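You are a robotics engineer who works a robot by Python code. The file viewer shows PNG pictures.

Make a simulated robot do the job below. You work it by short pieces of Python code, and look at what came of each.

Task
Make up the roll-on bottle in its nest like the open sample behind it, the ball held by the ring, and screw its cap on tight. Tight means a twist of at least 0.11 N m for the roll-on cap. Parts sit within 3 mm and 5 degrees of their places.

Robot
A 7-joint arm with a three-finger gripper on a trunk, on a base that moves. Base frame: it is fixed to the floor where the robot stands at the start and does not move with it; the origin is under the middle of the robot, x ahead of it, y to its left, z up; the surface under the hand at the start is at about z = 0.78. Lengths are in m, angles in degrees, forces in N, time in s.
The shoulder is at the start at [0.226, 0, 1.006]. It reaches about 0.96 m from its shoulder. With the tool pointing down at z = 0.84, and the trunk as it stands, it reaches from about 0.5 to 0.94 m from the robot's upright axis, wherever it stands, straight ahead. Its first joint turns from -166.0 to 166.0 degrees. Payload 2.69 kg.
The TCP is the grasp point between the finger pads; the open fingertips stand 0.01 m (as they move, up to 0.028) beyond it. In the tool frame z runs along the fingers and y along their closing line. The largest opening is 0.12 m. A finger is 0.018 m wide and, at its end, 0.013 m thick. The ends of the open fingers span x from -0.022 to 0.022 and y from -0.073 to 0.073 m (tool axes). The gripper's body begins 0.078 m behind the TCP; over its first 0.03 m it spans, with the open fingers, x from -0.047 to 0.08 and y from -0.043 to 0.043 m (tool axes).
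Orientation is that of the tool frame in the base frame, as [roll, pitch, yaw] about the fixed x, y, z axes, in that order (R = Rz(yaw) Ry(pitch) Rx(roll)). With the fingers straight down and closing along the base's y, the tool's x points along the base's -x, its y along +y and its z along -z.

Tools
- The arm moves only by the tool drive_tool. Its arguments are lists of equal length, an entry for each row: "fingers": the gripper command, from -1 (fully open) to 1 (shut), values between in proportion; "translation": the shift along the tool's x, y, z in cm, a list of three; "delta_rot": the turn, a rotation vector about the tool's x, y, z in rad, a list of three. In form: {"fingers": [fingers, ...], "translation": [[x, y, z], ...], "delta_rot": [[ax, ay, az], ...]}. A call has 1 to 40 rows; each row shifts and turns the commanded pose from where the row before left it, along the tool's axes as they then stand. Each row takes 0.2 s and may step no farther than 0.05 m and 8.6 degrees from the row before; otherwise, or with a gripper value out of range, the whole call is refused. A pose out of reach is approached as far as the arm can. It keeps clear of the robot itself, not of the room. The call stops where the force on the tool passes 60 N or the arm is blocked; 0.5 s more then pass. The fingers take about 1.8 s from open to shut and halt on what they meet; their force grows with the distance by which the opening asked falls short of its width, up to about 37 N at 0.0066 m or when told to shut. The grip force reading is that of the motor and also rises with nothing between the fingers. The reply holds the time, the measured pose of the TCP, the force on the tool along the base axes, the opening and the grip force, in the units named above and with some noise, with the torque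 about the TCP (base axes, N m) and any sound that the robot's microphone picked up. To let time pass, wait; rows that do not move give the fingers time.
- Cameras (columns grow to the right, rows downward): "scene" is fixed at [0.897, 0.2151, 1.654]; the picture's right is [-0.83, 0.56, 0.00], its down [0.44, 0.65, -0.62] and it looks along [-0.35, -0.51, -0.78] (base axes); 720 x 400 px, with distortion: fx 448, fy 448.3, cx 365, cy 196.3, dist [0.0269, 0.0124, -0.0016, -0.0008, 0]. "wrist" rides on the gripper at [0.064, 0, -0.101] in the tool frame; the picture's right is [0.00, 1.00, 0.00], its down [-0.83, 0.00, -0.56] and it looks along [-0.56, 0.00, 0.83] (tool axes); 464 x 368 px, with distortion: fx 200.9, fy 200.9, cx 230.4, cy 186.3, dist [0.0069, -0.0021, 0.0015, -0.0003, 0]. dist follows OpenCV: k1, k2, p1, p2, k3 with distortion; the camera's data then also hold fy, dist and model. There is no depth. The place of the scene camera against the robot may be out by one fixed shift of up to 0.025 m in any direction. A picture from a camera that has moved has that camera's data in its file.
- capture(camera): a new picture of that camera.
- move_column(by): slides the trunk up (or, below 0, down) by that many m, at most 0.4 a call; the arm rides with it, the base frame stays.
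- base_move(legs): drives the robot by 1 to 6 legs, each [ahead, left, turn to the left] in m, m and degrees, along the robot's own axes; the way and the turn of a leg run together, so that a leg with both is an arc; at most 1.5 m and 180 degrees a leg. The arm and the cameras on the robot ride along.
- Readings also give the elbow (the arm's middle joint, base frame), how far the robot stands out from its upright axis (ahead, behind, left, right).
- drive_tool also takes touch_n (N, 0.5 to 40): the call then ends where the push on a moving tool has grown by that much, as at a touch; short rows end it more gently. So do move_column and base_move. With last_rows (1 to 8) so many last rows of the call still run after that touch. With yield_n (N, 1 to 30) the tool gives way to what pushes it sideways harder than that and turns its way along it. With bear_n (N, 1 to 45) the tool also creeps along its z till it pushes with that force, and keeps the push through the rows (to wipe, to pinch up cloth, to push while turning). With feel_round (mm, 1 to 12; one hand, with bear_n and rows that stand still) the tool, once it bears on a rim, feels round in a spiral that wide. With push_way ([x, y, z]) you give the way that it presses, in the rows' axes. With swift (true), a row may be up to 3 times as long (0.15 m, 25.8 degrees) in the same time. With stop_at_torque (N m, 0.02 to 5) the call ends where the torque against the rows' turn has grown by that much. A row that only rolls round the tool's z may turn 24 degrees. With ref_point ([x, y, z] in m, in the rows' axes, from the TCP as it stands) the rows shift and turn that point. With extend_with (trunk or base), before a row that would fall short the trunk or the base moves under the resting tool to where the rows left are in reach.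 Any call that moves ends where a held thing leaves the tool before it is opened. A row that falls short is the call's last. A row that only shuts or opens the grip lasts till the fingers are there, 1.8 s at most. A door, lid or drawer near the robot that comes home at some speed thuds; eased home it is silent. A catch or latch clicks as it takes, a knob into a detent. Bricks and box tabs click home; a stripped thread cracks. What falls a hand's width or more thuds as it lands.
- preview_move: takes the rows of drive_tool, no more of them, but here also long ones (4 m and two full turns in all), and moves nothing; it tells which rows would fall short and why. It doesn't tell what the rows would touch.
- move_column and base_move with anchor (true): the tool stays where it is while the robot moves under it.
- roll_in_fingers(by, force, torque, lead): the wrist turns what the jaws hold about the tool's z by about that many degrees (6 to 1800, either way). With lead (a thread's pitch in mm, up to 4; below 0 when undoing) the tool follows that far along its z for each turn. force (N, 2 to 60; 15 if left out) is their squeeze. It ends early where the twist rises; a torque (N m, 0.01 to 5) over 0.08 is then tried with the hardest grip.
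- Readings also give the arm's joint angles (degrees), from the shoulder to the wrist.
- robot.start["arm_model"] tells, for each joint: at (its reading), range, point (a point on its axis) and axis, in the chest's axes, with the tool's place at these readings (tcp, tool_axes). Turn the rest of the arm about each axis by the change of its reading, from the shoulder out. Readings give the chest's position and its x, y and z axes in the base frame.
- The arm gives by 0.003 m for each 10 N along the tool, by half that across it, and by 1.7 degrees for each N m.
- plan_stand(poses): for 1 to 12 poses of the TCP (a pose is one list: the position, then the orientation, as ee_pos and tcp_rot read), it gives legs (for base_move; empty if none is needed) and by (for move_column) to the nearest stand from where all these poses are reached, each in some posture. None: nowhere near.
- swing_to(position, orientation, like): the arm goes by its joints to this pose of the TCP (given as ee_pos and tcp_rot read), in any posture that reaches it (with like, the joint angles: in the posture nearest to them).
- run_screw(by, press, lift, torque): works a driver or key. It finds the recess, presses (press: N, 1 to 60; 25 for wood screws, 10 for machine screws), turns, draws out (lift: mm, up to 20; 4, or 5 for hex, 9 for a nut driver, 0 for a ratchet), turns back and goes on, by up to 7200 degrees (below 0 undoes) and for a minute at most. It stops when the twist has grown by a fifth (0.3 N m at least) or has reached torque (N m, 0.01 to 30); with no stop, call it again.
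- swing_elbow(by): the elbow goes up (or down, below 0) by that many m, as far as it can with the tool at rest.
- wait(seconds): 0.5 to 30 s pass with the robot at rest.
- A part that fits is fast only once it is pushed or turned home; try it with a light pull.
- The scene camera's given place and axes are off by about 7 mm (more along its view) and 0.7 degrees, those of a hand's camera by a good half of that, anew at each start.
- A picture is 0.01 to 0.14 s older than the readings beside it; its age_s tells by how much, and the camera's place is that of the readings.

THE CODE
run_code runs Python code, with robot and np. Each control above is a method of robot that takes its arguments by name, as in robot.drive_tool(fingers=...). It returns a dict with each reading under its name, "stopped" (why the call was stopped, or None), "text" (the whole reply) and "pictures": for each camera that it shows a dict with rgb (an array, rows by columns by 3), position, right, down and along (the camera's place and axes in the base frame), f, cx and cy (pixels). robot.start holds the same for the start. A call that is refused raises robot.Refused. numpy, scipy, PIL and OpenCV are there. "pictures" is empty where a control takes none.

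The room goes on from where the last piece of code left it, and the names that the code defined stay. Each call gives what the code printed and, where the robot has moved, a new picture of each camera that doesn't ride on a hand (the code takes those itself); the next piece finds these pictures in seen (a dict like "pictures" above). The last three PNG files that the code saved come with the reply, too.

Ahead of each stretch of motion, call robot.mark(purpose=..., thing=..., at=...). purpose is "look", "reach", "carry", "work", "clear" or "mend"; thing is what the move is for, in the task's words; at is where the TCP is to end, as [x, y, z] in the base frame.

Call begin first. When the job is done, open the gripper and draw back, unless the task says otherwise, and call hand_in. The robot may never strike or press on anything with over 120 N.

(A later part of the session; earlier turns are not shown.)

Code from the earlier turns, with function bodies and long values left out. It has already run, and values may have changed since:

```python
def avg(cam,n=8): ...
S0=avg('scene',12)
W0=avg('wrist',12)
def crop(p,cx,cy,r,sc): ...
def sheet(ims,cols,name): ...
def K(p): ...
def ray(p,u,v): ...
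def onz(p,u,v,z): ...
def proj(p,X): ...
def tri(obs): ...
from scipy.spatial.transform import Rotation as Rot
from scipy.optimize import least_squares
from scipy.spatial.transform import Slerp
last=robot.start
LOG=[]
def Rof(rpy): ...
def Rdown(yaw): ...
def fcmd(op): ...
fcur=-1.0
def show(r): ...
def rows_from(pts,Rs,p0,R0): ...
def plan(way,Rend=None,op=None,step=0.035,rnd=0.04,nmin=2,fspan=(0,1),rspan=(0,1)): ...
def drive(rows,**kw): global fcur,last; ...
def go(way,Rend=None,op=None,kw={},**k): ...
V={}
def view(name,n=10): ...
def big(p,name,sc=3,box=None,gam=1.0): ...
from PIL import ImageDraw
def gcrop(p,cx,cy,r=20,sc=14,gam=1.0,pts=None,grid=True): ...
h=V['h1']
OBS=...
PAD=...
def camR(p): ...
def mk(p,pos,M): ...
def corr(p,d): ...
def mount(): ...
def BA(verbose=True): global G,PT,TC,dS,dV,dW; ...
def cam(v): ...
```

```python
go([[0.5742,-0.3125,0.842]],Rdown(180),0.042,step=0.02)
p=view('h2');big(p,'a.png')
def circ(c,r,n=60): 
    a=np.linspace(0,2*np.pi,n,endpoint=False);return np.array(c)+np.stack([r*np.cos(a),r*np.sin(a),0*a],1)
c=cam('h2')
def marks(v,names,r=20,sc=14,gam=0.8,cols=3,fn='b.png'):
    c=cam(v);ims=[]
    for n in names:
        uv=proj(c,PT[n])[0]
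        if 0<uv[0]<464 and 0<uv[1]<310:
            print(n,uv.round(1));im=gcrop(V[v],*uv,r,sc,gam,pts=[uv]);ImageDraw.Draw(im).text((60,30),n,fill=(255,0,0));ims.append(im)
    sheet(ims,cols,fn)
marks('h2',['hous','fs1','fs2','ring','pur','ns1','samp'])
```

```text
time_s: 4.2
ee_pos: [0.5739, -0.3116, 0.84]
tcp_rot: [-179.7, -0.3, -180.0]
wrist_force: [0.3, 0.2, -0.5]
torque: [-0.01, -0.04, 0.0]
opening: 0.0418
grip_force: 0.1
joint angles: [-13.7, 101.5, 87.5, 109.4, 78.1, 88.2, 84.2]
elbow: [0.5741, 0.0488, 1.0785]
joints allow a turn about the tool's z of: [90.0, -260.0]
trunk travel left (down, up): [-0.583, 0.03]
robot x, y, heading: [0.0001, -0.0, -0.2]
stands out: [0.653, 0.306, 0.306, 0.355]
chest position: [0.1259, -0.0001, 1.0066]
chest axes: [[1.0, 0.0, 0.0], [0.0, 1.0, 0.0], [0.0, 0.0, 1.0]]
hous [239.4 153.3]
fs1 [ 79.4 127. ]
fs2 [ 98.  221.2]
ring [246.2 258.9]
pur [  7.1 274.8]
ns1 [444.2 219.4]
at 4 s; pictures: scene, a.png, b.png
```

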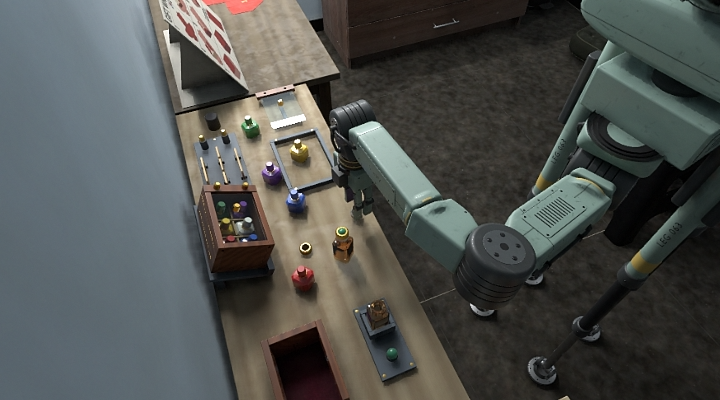

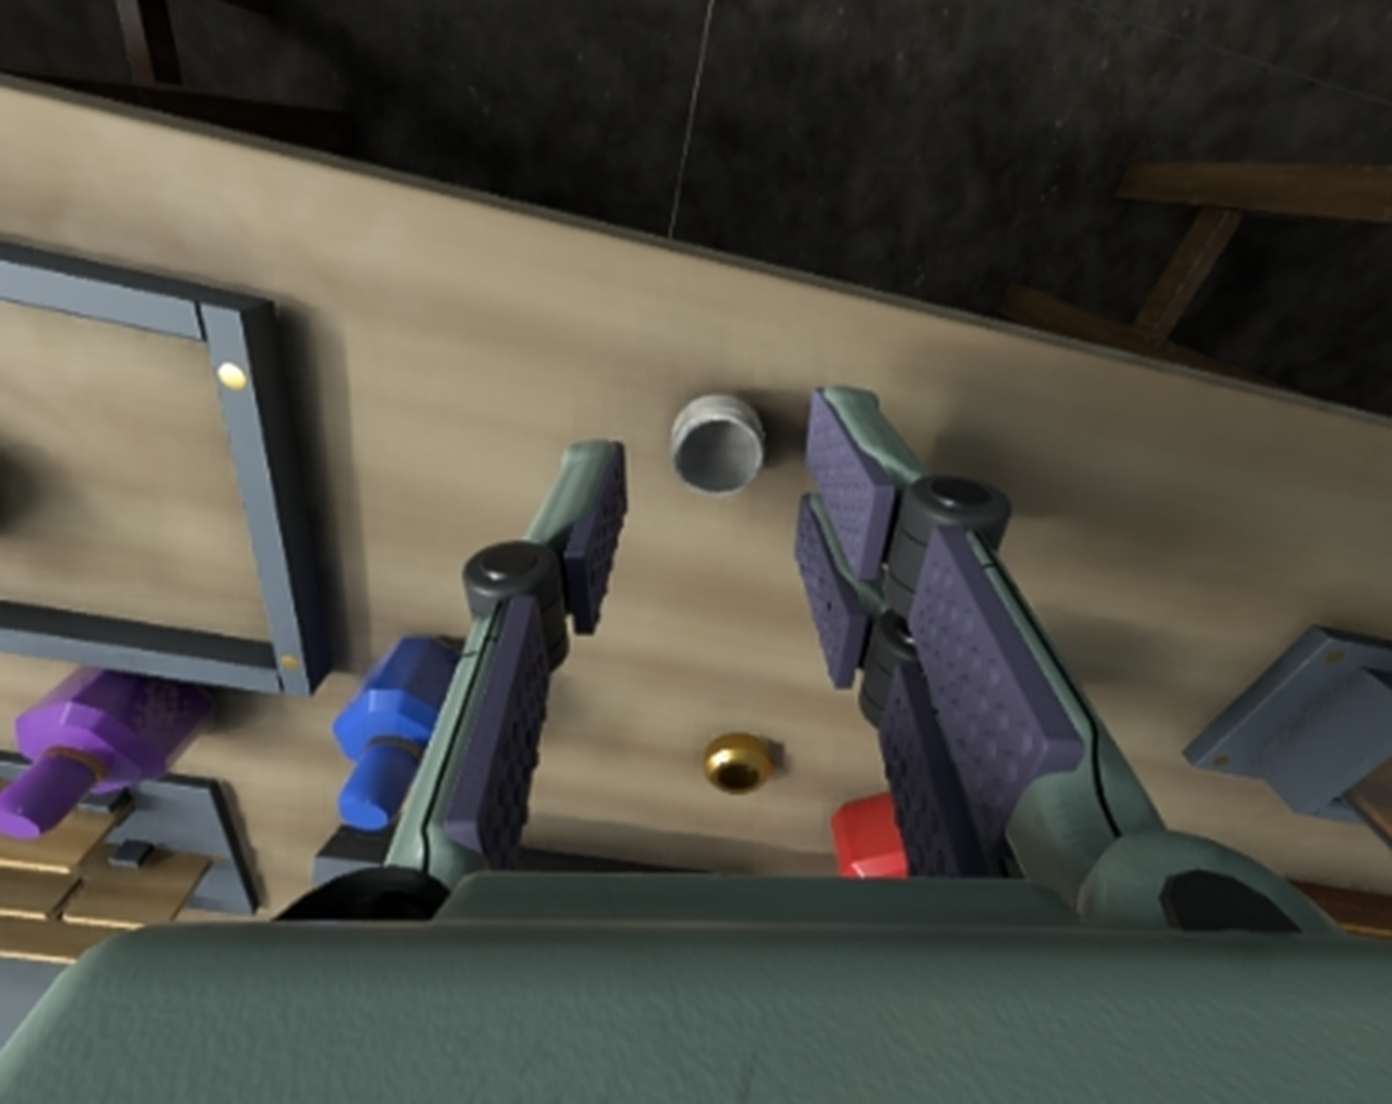

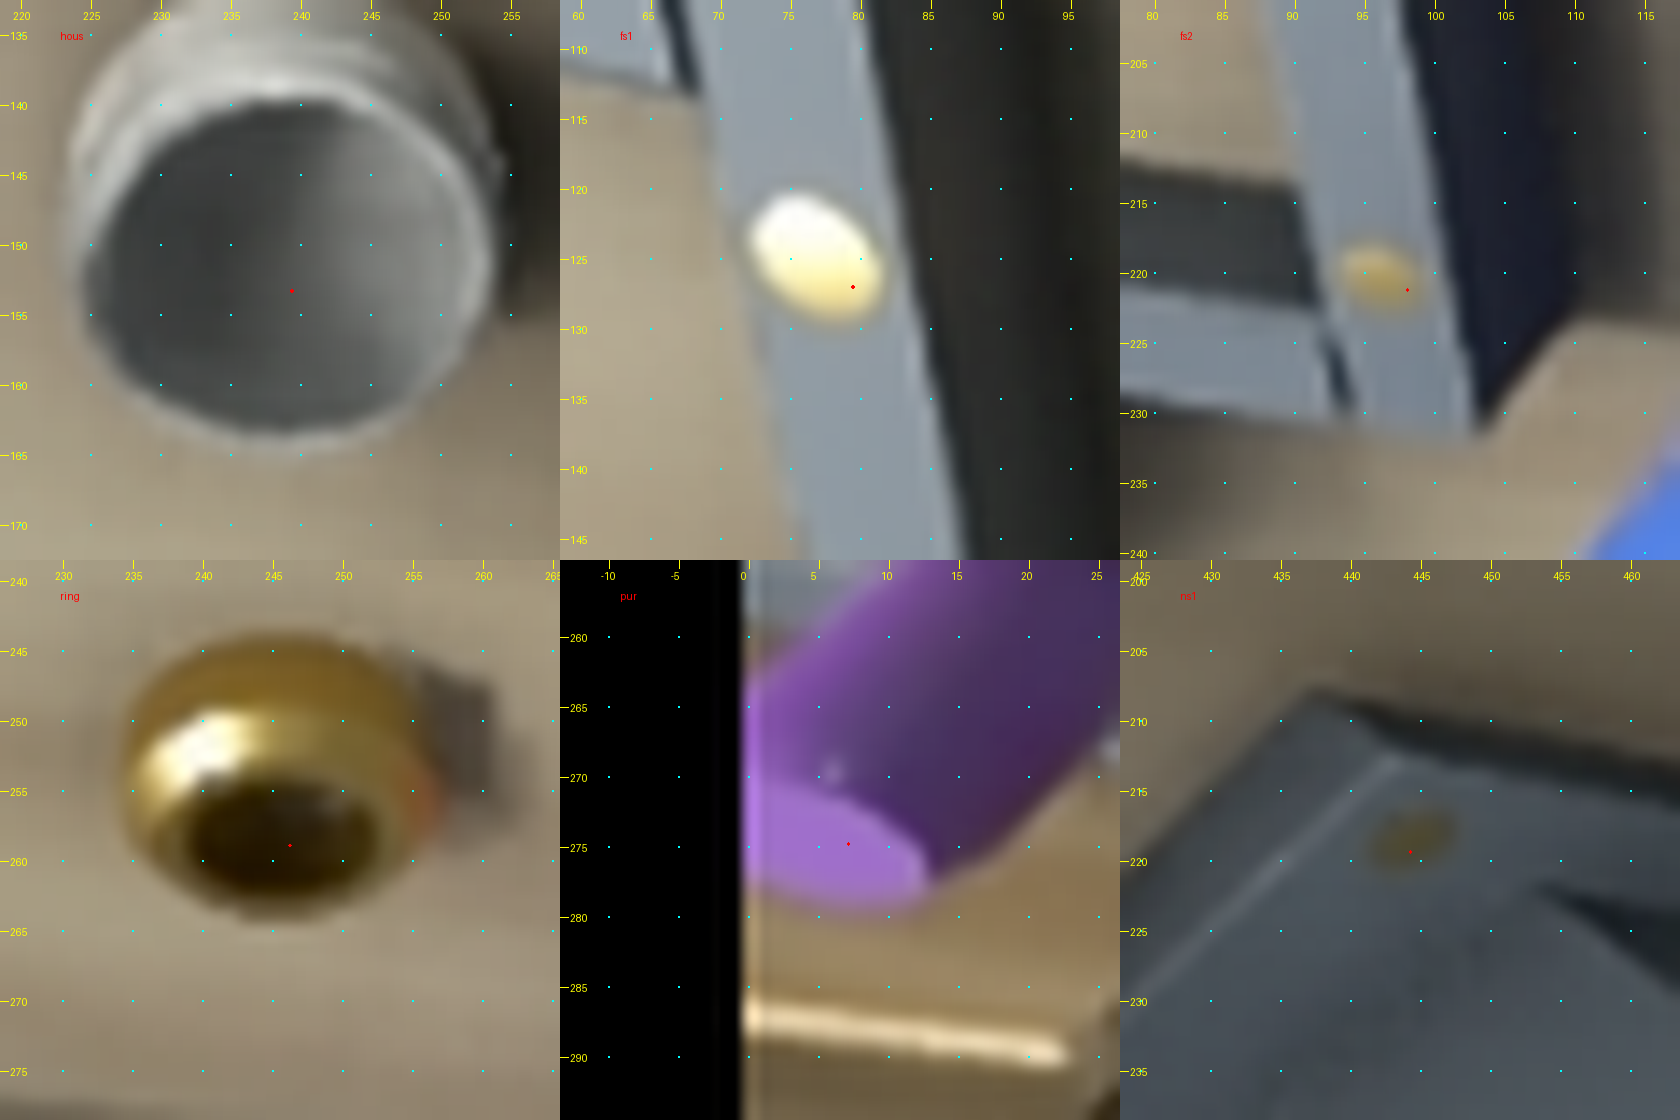

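```python
for n,uv in {'hous':(238.8,151.5),'fs1':(76.8,124.9),'fs2':(96.0,220.3),'fc2':(103.0,231.8),'ring':(245.6,258.4),'pur':(5.0,274.8),'ns1':(444.3,218.6),'nc1':(443.2,212.5)}.items(): OBS[n]['h2']=uv
BA()
for v,p in V.items(): print(v,Rof(p['rot']).inv().apply(p['position']-p['ee']),(Rof(p['rot']).inv()*Rot.from_matrix(camR(p))).as_euler('xyz',degrees=True),dV[v])
H=PT['hous'];Rg=PT['ring'];Sm=PT['samp']
def ov(v,C,specs,r=25,sc=16,gam=0.8,off=(0,0,0),n=40):
    c=cam(v);pts=np.concatenate([proj(c,circ(np.array(C)+[0,0,dz],rr,n)) for dz,rr in specs]) if specs else None
    return gcrop(c,*proj(c,np.array(C)+off)[0],r,sc,gam,pts,grid=False)
sheet([ov('h2',H,[],off=(0,0,-0.008)),ov('h2',H,[(0,0.0113),(-0.012,0.0125)],off=(0,0,-0.008)),ov('h1',Sm,[(0,0.009),(-0.005,0.0135),(-0.012,0.0135),(-0.02,0.0125)],off=(0,0,-0.012)),ov('h2',Rg,[(0,0.009),(-0.005,0.0135),(-0.012,0.0135)])],2,'a.png')
```

```text
cost 21.91345975828941 dW [-0.0042  0.0013  0.0007 -0.0036 -0.0059 -0.0039] sd [0.0003 0.0006 0.001  0.0029 0.0024 0.0018] 
dS [-0.0082  0.0067  0.0146 -0.0089  0.0005  0.0014] 
pad [0.0089 0.0131 0.047  0.0006 0.0023] {'h1': np.float64(0.0271), 'start': np.float64(0.01)} cam in tool [ 0.0645 -0.0045 -0.102 ] [-0.5596 -0.0042  0.8288] [0.005  1.     0.0085]
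fs1 [ 0.5562 -0.4348  0.7919] [0.0009 0.0013 0.0022]
fs2 [ 0.6532 -0.4549  0.7932] [0.0012 0.001  0.0016]
fc1 [ 0.5407 -0.4277  0.7897] [0.0009 0.0014 0.0026]
fc2 [ 0.6704 -0.454   0.7927] [0.0016 0.0013 0.002 ]
ns1 [ 0.6494 -0.1002  0.7878] [0.001  0.0008 0.0013]
ns2 [ 0.7046 -0.1117  0.7866] [0.0013 0.0009 0.002 ]
ns3 [0.6782 0.0326 0.787 ] [0.0014 0.0011 0.002 ]
ns4 [0.7323 0.0206 0.7872] [0.0015 0.0011 0.002 ]
nc1 [ 0.6416 -0.1055  0.7874] [0.001  0.0008 0.0014]
ball [ 0.6997 -0.0006  0.7994] [0.0014 0.001  0.002 ]
pur [ 0.6815 -0.5251  0.8358] [0.0012 0.0011 0.0015]
red [ 0.7587 -0.2326  0.8357] [0.0012 0.0007 0.0014]
blue [ 0.6745 -0.4167  0.8351] [0.0011 0.0012 0.0019]
ring [ 0.7159 -0.2994  0.7899] [0.0011 0.0006 0.0014]
hous [ 0.5733 -0.312   0.7992] [0.0008 0.0004 0.0016]
samp [ 0.6544 -0.2393  0.8751] [0.001  0.0007 0.0017]
[('pad', 'h1', [-0.2, 1.0])]
start [ 0.0659  0.001  -0.1013] [-33.7897  -0.1688  89.8046] [-0.0001  0.     -0.     -0.0001 -0.0005 -0.0002]
h1 [ 0.0649  0.0002 -0.1012] [-33.7974  -0.0593  89.6496] [-0.0001 -0.0004 -0.0003  0.0006 -0.0004  0.0002]
h2 [ 0.0671 -0.002  -0.1029] [-33.8749  -0.0049  89.6832] [ 0.0002  0.0002  0.0005 -0.0004  0.0006 -0.0001]
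at 4 s; pictures: a.png
```

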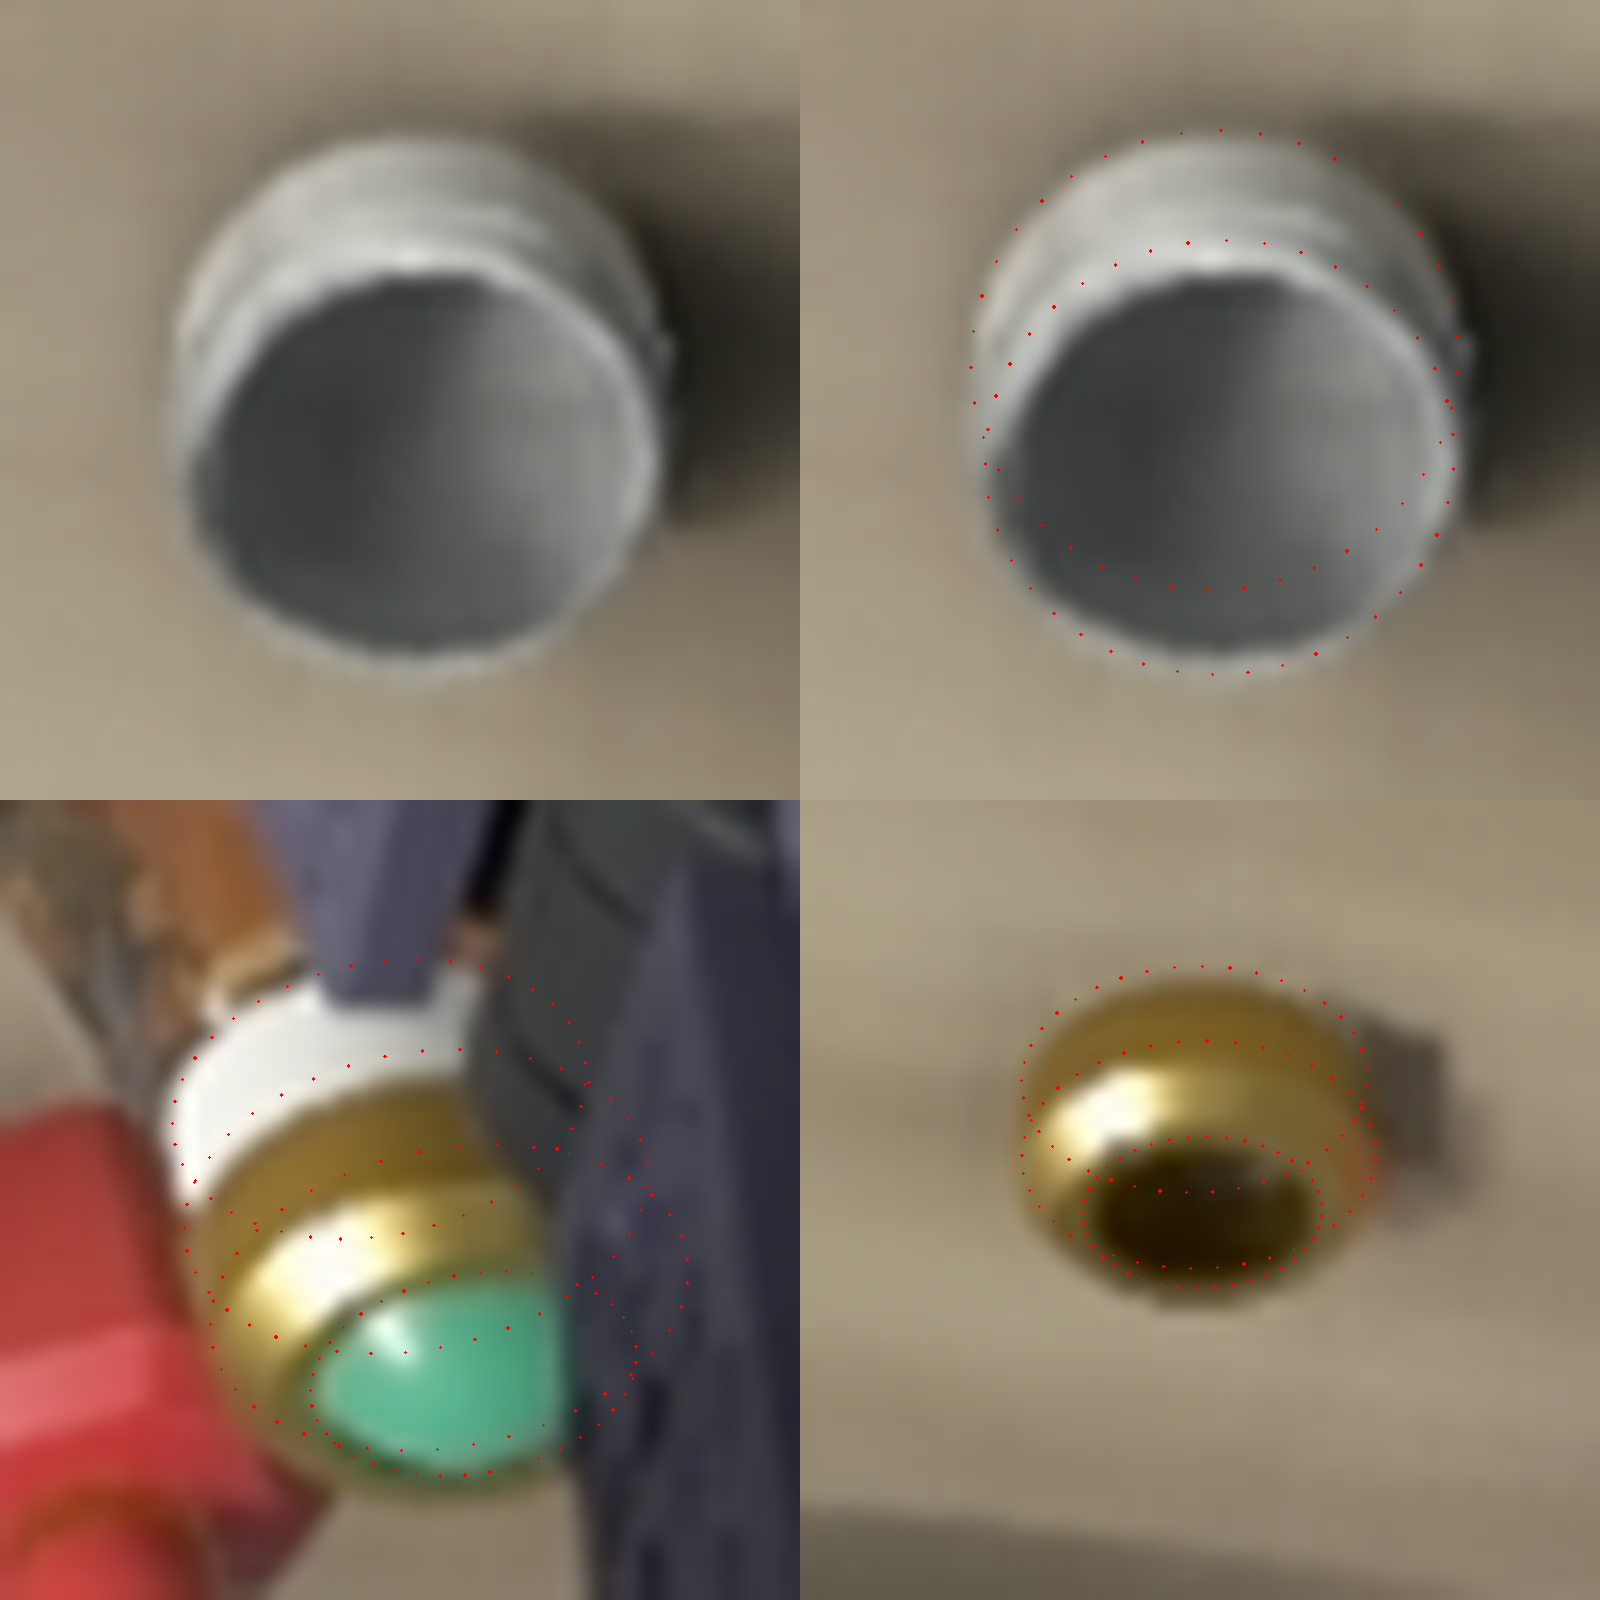

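```python
print([robot.capture(camera='wrist')['pictures']['wrist']['position'] for _ in range(3)],V['h2']['position'])
am=robot.start['arm_model']
def fk(r):
    q=np.radians(np.array(r['joint angles'])-np.array(am['at']))
    p=np.array(am['tcp']);M=np.array(am['tool_axes']).T
    for i in range(6,-1,-1):
        R=Rot.from_rotvec(np.array(am['axis'][i])/np.linalg.norm(am['axis'][i])*q[i]).as_matrix();o=np.array(am['point'][i])
        p=o+R@(p-o);M=R@M
    C=np.array(r['chest axes']).T
    return np.array(r['chest position'])+C@p,Rot.from_matrix(C@M)
for r in [robot.start]+LOG:
    p,R=fk(r);print(p,R.as_euler('xyz',degrees=True),r['ee_pos'],r['tcp_rot'])
for v,p in V.items(): print(v,p['position'],p['along'],p['right'])
sheet([gcrop(V['h2'],200,178,40,10,0.7),gcrop(V['h2'],285,165,40,10,0.7)],2,'b.png')
```

```text
[array([ 0.5073, -0.3131,  0.9433]), array([ 0.5073, -0.3131,  0.9433]), array([ 0.5073, -0.3131,  0.9433])] [ 0.5073 -0.3131  0.9433]
[ 0.5554 -0.1434  1.0774] [-179.9335   -0.0435  179.9517] [0.5561, -0.1437, 1.0767] [179.9, 0.0, -179.9]
[ 0.5669 -0.3008  0.8916] [-179.9064    0.2494  179.9921] [0.5665, -0.3008, 0.891] [-180.0, 0.2, -180.0]
[ 0.5737 -0.3138  0.8423] [-179.7037   -0.2551 -179.9994] [0.5739, -0.3116, 0.84] [-179.7, -0.3, -180.0]
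start [ 0.4902 -0.143   1.178 ] [ 0.5561  0.0019 -0.831 ] [-0.0051  1.     -0.0012]
h1 [ 0.5012 -0.3006  0.992 ] [ 0.5591  0.0025 -0.8291] [-0.0061  1.     -0.001 ]
h2 [ 0.5073 -0.3131  0.9433] [ 0.553  -0.0013 -0.8332] [-0.0055  1.     -0.0053]
at 4 s; pictures: b.png
```

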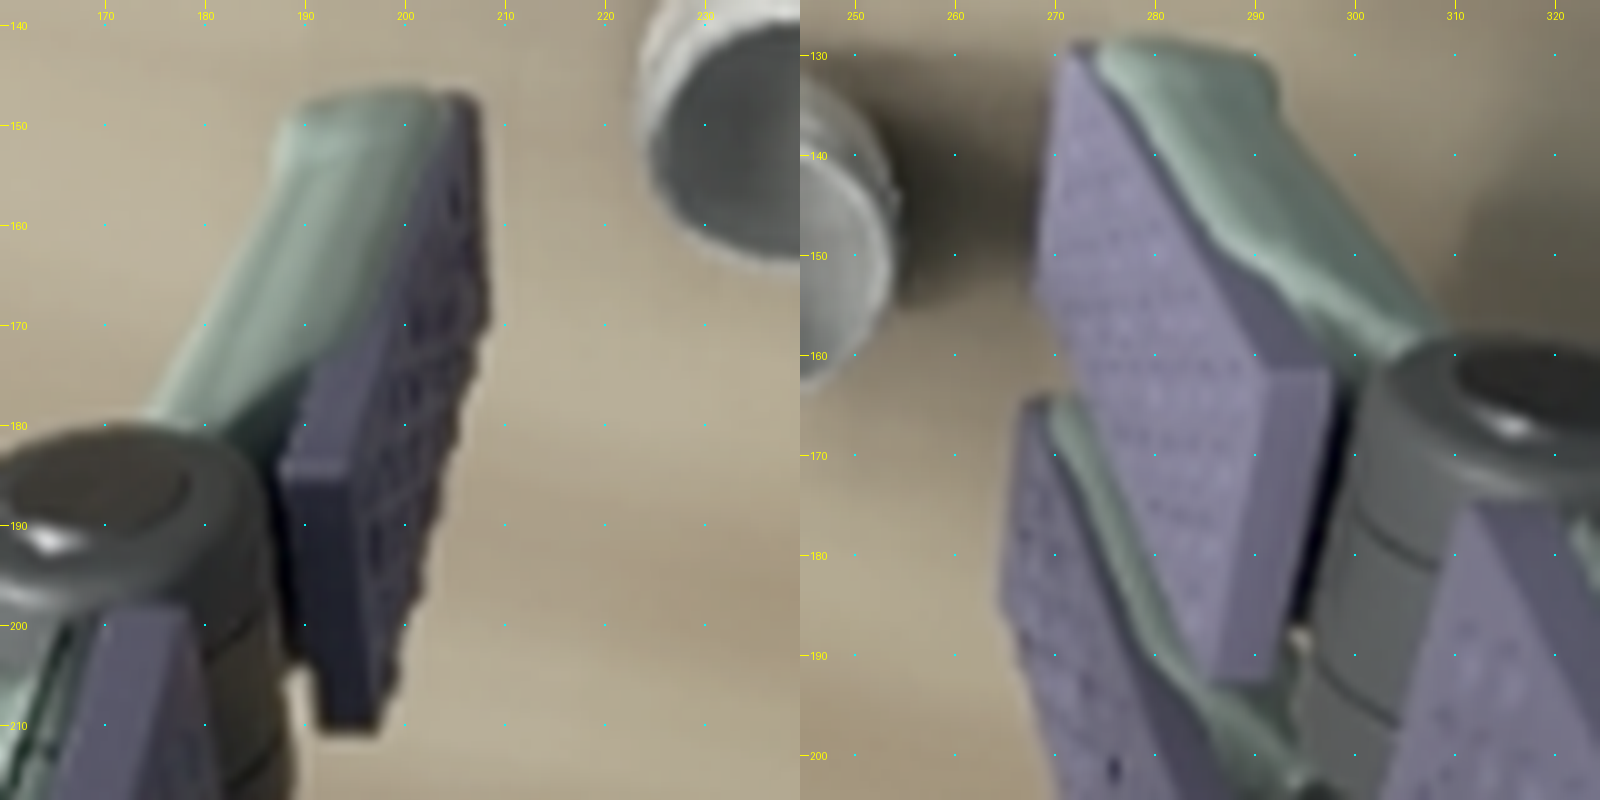

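```python
PAD+=[('h2',-1,0,1,1,(207.3,146.9)),('h2',-1,0,-1,1,(208.7,169.8)),('h2',-1,0,1,0,(194.3,185)),('h2',-1,0,-1,0,(197.5,211.2)),
('h2',1,1,1,1,(270.8,128.9)),('h2',1,1,-1,1,(267.7,154)),('h2',1,1,1,0,(291.2,161.7)),('h2',1,1,-1,0,(285.5,192.8)),('h2',1,-1,1,1,(266.8,164.6)),('h2',1,-1,-1,1,(264.2,185))]
V['start']['r']=robot.start;V['h1']['r']=LOG[0];V['h2']['r']=LOG[1]
Gt=np.array([0.0655,0.0002,-0.1009]);GR=Rot.concatenate([Rof(p['rot']).inv()*Rot.from_matrix(camR(p)) for p in V.values()]+[fk(p['r'])[1].inv()*Rot.from_matrix(camR(p)) for p in V.values()]).mean()
def fused(r,p=None):
    a,A=fk(r);b,B=np.array(r['ee_pos']),Rof(r['tcp_rot'])
    if p is None: return 0.65*a+0.35*b,Rot.concatenate([A,B]).mean()
    C=Rot.from_matrix(camR(p))*GR.inv();c=p['position']-C.apply(Gt)
    return 0.4*a+0.2*b+0.4*c,Rot.concatenate([A,B,C]).mean()
G=mk(W0,Gt,GR.as_matrix())
def toolpose(v,d=None):
    p=V[v]
    if 'fz' not in p: p['fz']=fused(p['r'],p)
    t,R=p['fz']
    if d is None: d=dV.get(v,np.zeros(6))
    return t+d[:3],Rot.from_rotvec(d[3:])*R
def camat(p,t,R,T): return mk(p,t+R.apply(T['position']),R.as_matrix()@np.stack([T['right'],T['down'],T['along']],1))
def cam(v):
    if v=='S': return corr(S0,dS)
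    return camat(V[v],*toolpose(v),TC)
def proj(p,X):
    X=np.atleast_2d(X)-p['position'];z=X@p['along'];x=X@p['right']/z;y=X@p['down']/z
    k1,k2,p1,p2,k3=p['dist'];r2=x*x+y*y;g=1+k1*r2+k2*r2*r2
    return np.stack([p['f']*(x*g+2*p1*x*y+p2*(r2+2*x*x))+p['cx'],p['fy']*(y*g+p1*(r2+2*y*y)+2*p2*x*y)+p['cy']],1)
SIG={}
def BA(verbose=True,only=None):
    global dW,dS,PT,TC,dV,ZT
    names=list(OBS);vs=[v for v in V if any(v in o for o in OBS.values())];pv=sorted({x[0] for x in PAD})
    X0=[PT[n] if n in PT else tri([(cam(v),*uv) for v,uv in OBS[n].items()])[0] for n in names]
    x0=np.r_[dW,dS,0.009,0.013,0.047,0,0.002,[0.02]*len(pv),np.zeros(6*len(vs)),np.ravel(X0)]
    i1=17+len(pv);i2=i1+6*len(vs)
    def res(x,lab=None):
        r=list(x[:3]/0.004)+list(x[3:6]/0.007)+list(x[6:9]/0.015)+list(x[9:12]/0.012)+[(x[12]-0.009)/0.0005,(x[13]-0.013)/0.0005,x[15]/0.001,x[16]/0.002]
        C={'S':corr(S0,x[6:12])};T=corr(G,x[:6])
        for i,v in enumerate(vs):
            d=x[i1+6*i:i1+6*i+6];C[v]=camat(V[v],*toolpose(v,d),T);k=SIG.get(v,np.ones(6));r+=list(d[:3]/0.0005/k[:3])+list(d[3:]/0.001/k[3:])
        for i,n in enumerate(names):
            for v,uv in OBS[n].items():
                e=proj(C[v],x[i2+3*i:i2+3*i+3])[0]-uv;r+=list(e/0.3)
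                if lab is not None: lab.append((n,v,e))
        for v,s,c,e_,dis,uv in PAD:
            z=x[17+pv.index(v)]-(0 if dis else x[14])
            e=proj(T,np.array([c*x[13]+e_*x[12],s*(V[v]['op']/2+(x[15] if dis else x[16])),z]))[0]-uv;r+=list(e/0.5)
            if lab is not None: lab.append(('pad',v,e))
        r.append((x[17+pv.index('start')]-0.01)/0.0007)
        return np.array(r)
    sol=least_squares(res,x0,x_scale=0.001,loss='soft_l1',ftol=1e-5);x=sol.x
    sd=np.sqrt(np.diag(np.linalg.inv(sol.jac.T@sol.jac)))
    dW=x[:6];dS=x[6:12];TC=corr(G,dW);dV={v:x[i1+6*i:i1+6*i+6] for i,v in enumerate(vs)}
    PT={n:x[i2+3*i:i2+3*i+3] for i,n in enumerate(names)}
    if verbose:
        print('cost',sol.cost,'dW',dW,'sd',sd[:6],'\ndS',dS,'\npad',x[12:17],pv,x[17:i1],'cam in tool',TC['position'],TC['along'],TC['right'])
        for i,n in enumerate(names):
            if only is None or n in only: print(n,PT[n],sd[i2+3*i:i2+3*i+3])
        print({v:(d*1000).round(1).tolist() for v,d in dV.items()})
        lab=[];res(x,lab)
        print([(n,v,e.round(1).tolist()) for n,v,e in lab if np.linalg.norm(e)>0.7])
def view(name,n=10):
    p=avg('wrist',n);p['ee']=np.array(last['ee_pos']);p['rot']=np.array(last['tcp_rot']);p['op']=last['opening'];p['r']=last
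    V[name]=p;return p
def intool(v,X):
    t,R=toolpose(v);return R.inv().apply(np.array(X)-t)
dV={}
BA()
print(toolpose('h2')[0],toolpose('h2')[1].as_euler('xyz',degrees=True),intool('h2',PT['hous']))
```

```text
cost 16.10782565170051 dW [-0.005   0.0011  0.0003 -0.0059 -0.0044 -0.0032] sd [0.0003 0.0006 0.0008 0.0033 0.0023 0.0017] 
dS [-0.0083  0.0039  0.0139 -0.0115  0.0002  0.0015] 
pad [0.0089 0.0131 0.0465 0.0003 0.0022] ['h1', 'h2', 'start'] [0.0269 0.0285 0.01  ] cam in tool [ 0.0644 -0.0048 -0.1013] [-0.5614 -0.0019  0.8275] [0.0056 1.     0.006 ]
fs1 [ 0.5567 -0.4351  0.7918] [0.0009 0.0014 0.0021]
fs2 [ 0.6538 -0.4552  0.7933] [0.0011 0.0011 0.0015]
fc1 [ 0.5411 -0.4281  0.7894] [0.0008 0.0015 0.0025]
fc2 [ 0.671  -0.4544  0.7928] [0.0016 0.0014 0.0019]
ns1 [ 0.6498 -0.1004  0.7884] [0.001  0.0009 0.0013]
ns2 [ 0.7051 -0.1118  0.7874] [0.0013 0.0009 0.002 ]
ns3 [0.6787 0.0326 0.7879] [0.0014 0.0012 0.002 ]
ns4 [0.7328 0.0206 0.7882] [0.0015 0.0012 0.002 ]
nc1 [ 0.6421 -0.1056  0.788 ] [0.001  0.0009 0.0013]
ball [ 0.7001 -0.0007  0.8003] [0.0014 0.0011 0.0019]
pur [ 0.682  -0.5255  0.8358] [0.0011 0.0012 0.0014]
red [ 0.7591 -0.2329  0.8365] [0.0012 0.0007 0.0013]
blue [ 0.6749 -0.4171  0.8353] [0.0011 0.0012 0.0018]
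ring [ 0.7165 -0.2996  0.7904] [0.0011 0.0006 0.0013]
hous [ 0.5737 -0.3123  0.7996] [0.0008 0.0005 0.0015]
samp [ 0.6547 -0.2398  0.8755] [0.001  0.0007 0.0016]
{'start': [-0.0, -0.3, 0.3, -0.8, 0.1, -0.3], 'h1': [-0.2, 0.0, -0.2, -0.1, 0.2, -0.0], 'h2': [0.3, 0.2, -0.1, 0.3, -0.2, 0.2]}
[('pad', 'h1', [-0.0, 1.1])]
[ 0.5735 -0.3131  0.8417] [-179.7278   -0.254  -179.9858] [-0.0004  0.0011  0.0422]
at 4 s; pictures: none, as the robot has not moved
```

```python
def cur():
    for v in list(V)[::-1]:
        if V[v]['r'] is last: return toolpose(v)
    return fused(last,robot.capture(camera='wrist')['pictures']['wrist'])
def plan(way,Rend=None,op=None,step=0.035,rnd=0.04,nmin=2,fspan=(0,1),rspan=(0,1)):
    p0,R0=cur()
    if Rend is None: Rend=R0
    W=[p0]+[np.array(w,float) for w in way]
    P=[W[0]]
    for i in range(1,len(W)-1):
        a,b,c=W[i-1],W[i],W[i+1]
        la,lc=np.linalg.norm(a-b),np.linalg.norm(c-b)
        A=b+(a-b)/la*min(rnd,la*0.5);C=b+(c-b)/lc*min(rnd,lc*0.5)
        for t in np.linspace(0,1,12): P.append((1-t)**2*A+2*t*(1-t)*b+t*t*C)
    P.append(W[-1]);P=np.array(P)
    s=np.r_[0,np.cumsum(np.linalg.norm(np.diff(P,axis=0),axis=1))];L=s[-1]
    ang=np.degrees((R0.inv()*Rend).magnitude())
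    n=int(min(40,max(nmin,np.ceil(1.5*L/step),np.ceil(1.5*ang/7.5/(rspan[1]-rspan[0])))))
    t=np.arange(1,n+1)/n;u=3*t*t-2*t**3
    pts=np.stack([np.interp(u*L,s,P[:,k]) for k in range(3)],1)
    sl=Slerp([0,1],Rot.concatenate([R0,Rend]))
    Rs=[sl(float(np.clip((x-rspan[0])/(rspan[1]-rspan[0]),0,1))) for x in u]
    T,D=rows_from(pts,Rs,p0,R0)
    f1=fcur if op is None else fcmd(op)
    F=[float(fcur+(f1-fcur)*np.clip((x-fspan[0])/(fspan[1]-fspan[0]),0,1)) for x in t]
    return dict(fingers=F,translation=T,delta_rot=D)
def still(f,n=1): return dict(fingers=[float(f)]*n,translation=[[0,0,0]]*n,delta_rot=[[0,0,0]]*n)
def cat(*rs): return {k:sum([r[k] for r in rs],[]) for k in rs[0]}
def show(r):
    skip=('elbow','trunk travel','stands out','chest','robot x')
    print(' | '.join(l for l in r['text'].split('\n') if not l.startswith(skip)))
robot.mark(purpose='reach',thing='ball housing of the roll-on bottle',at=[0.5737,-0.3123,0.8186])
drive(cat(plan([[0.5737,-0.3123,0.8186]],Rdown(180),0.036,step=0.012),still(1,1)))
p=view('h3');print(toolpose('h3')[0])
big(p,'a.png',8,(160,100,320,240),0.8)
```

```text
time_s: 6.2 | ee_pos: [0.5728, -0.3114, 0.8174] | tcp_rot: [179.9, 0.0, 180.0] | wrist_force: [-0.3, 0.1, 0.3] | torque: [0.01, -0.03, -0.01] | opening: 0.024 | grip_force: 37.2 | joint angles: [-13.5, 100.1, 90.0, 110.2, 80.5, 86.7, 83.6] | joints allow a turn about the tool's z of: [90.0, -260.0]
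[ 0.5733 -0.3124  0.8179]
at 6 s; pictures: scene, a.png
```

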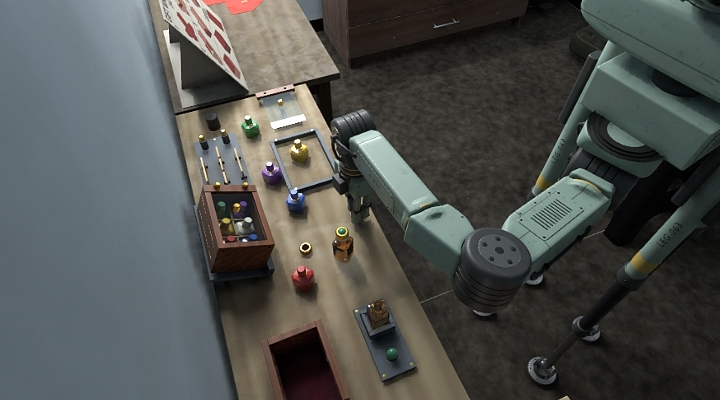

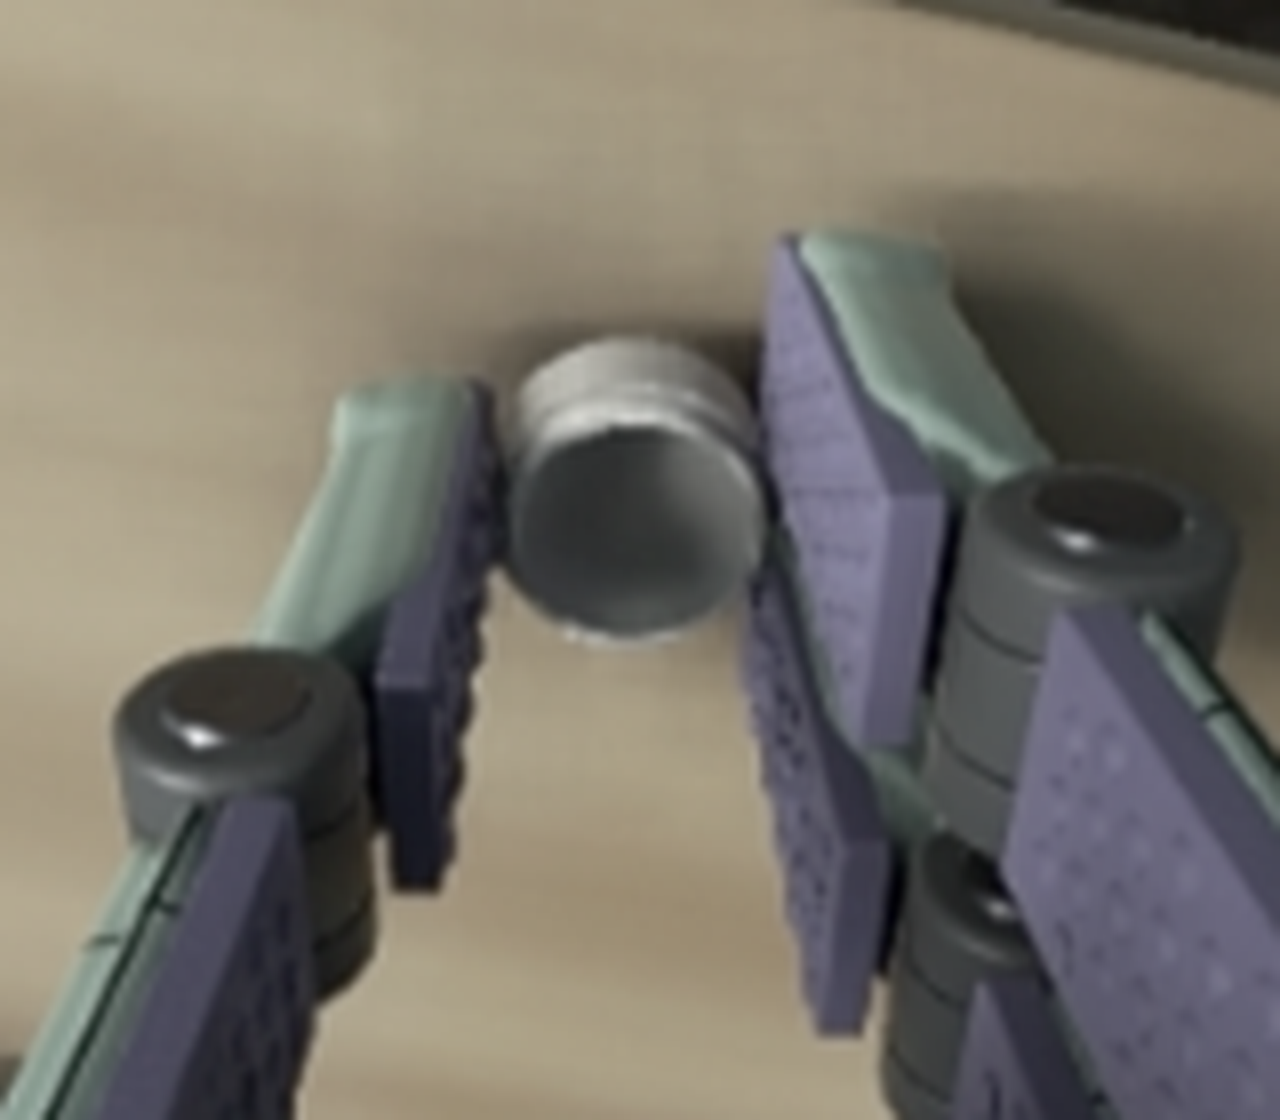

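```python
M0=tri([(cam('S'),377.3,305.5),(cam('start'),273,178),(cam('h1'),458,266)]);print(M0)
M=M0[0]
rows=plan([[0.5735,-0.312,0.94],[0.60,-0.17,0.95],[M[0]-0.02,M[1]-0.015,0.935]],Rdown(180),None,step=0.04,rnd=0.07)
print(robot.preview_move(**rows)['text'])
robot.mark(purpose='carry',thing='ball housing to the roll-on bottle',at=[M[0],M[1],0.892])
drive(rows)
p=view('m1');print(toolpose('m1')[0]);big(p,'a.png',3,None,0.8)
big(p,'b.png',10,(190,85,330,205),0.65)
```

```text
(array([ 0.6854, -0.0705,  0.8642]), [np.float64(0.0007014013081788371), np.float64(0.0007229146106646692), np.float64(0.0005056698141676554)])
every row is in reach
time_s: 9.3 | ee_pos: [0.6667, -0.0861, 0.9352] | tcp_rot: [179.9, 0.0, -179.9] | wrist_force: [0.0, -0.6, -0.8] | torque: [-0.01, 0.01, 0.0] | opening: 0.024 | grip_force: 36.2 | joint angles: [-45.9, 105.3, 75.9, 108.4, 70.9, 98.1, 114.2] | joints allow a turn about the tool's z of: [60.0, -290.0]
[ 0.6669 -0.0859  0.9365]
at 9 s; pictures: scene, a.png, b.png
```

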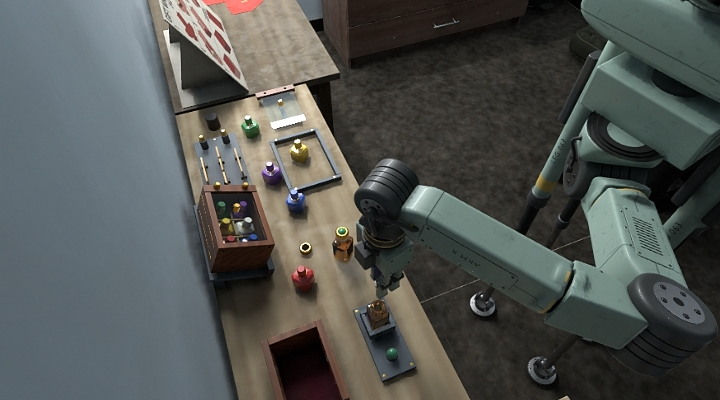

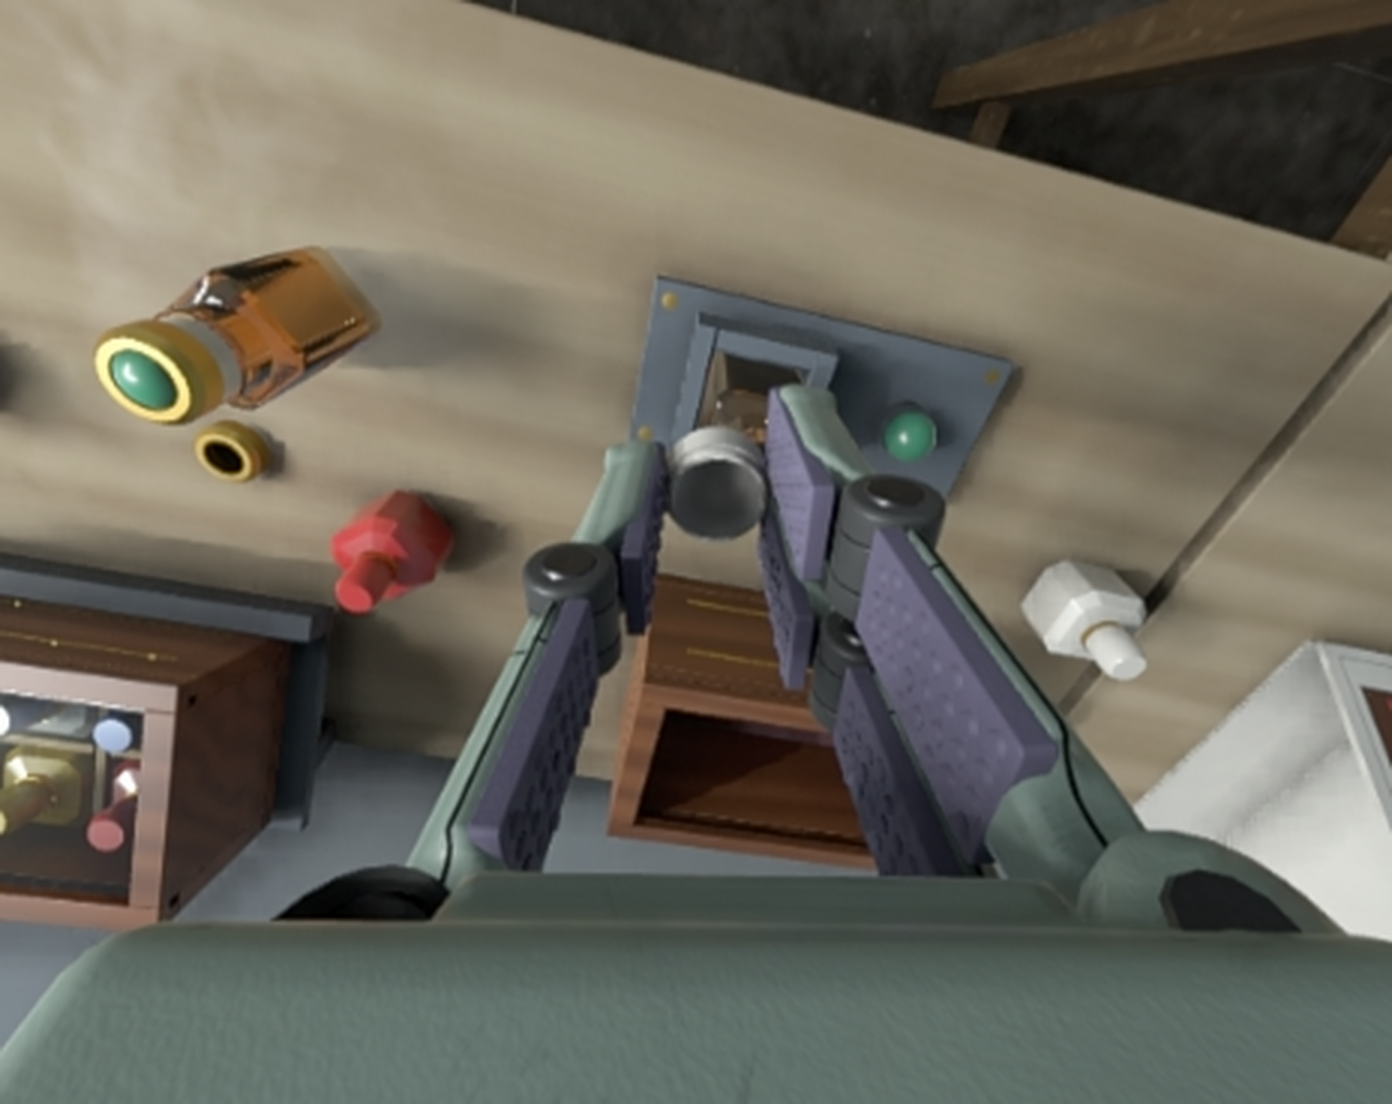

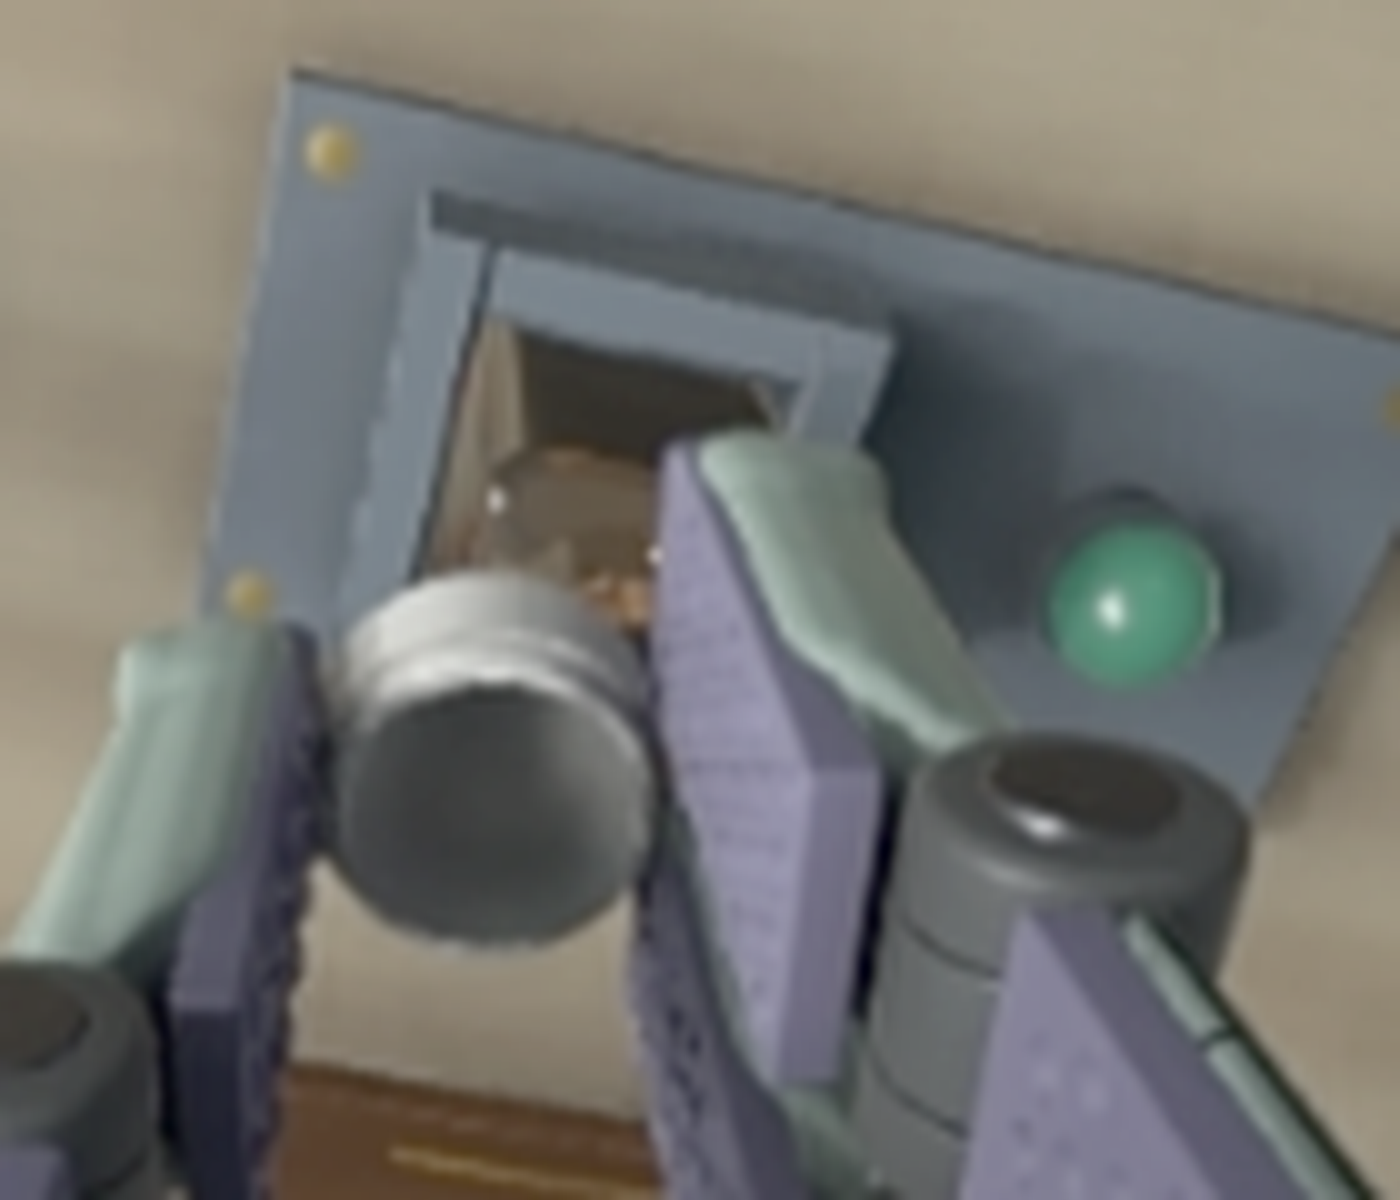

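```python
marks('m1',['ns1','ns2','ns3','ball','red','ring','samp'],r=15,sc=14,cols=4,fn='a.png')
m=V['m1']
sheet([gcrop(m,240,112,20,20,0.7),gcrop(m,270,120,20,20,0.7),gcrop(S0,378,322,24,17,0.7),gcrop(W0,271,166,22,18,0.6)],2,'b.png')
big(m,'c.png',12,(20,70,140,170),0.8)
```

```text
ns1 [222.9  99.4]
ns2 [214.9 144. ]
ns3 [330.4 124.9]
ball [302.9 144.9]
red [118.  198.7]
ring [ 74.1 151.9]
samp [ 47.3 126.1]
at 9 s; pictures: a.png, b.png, c.png
```

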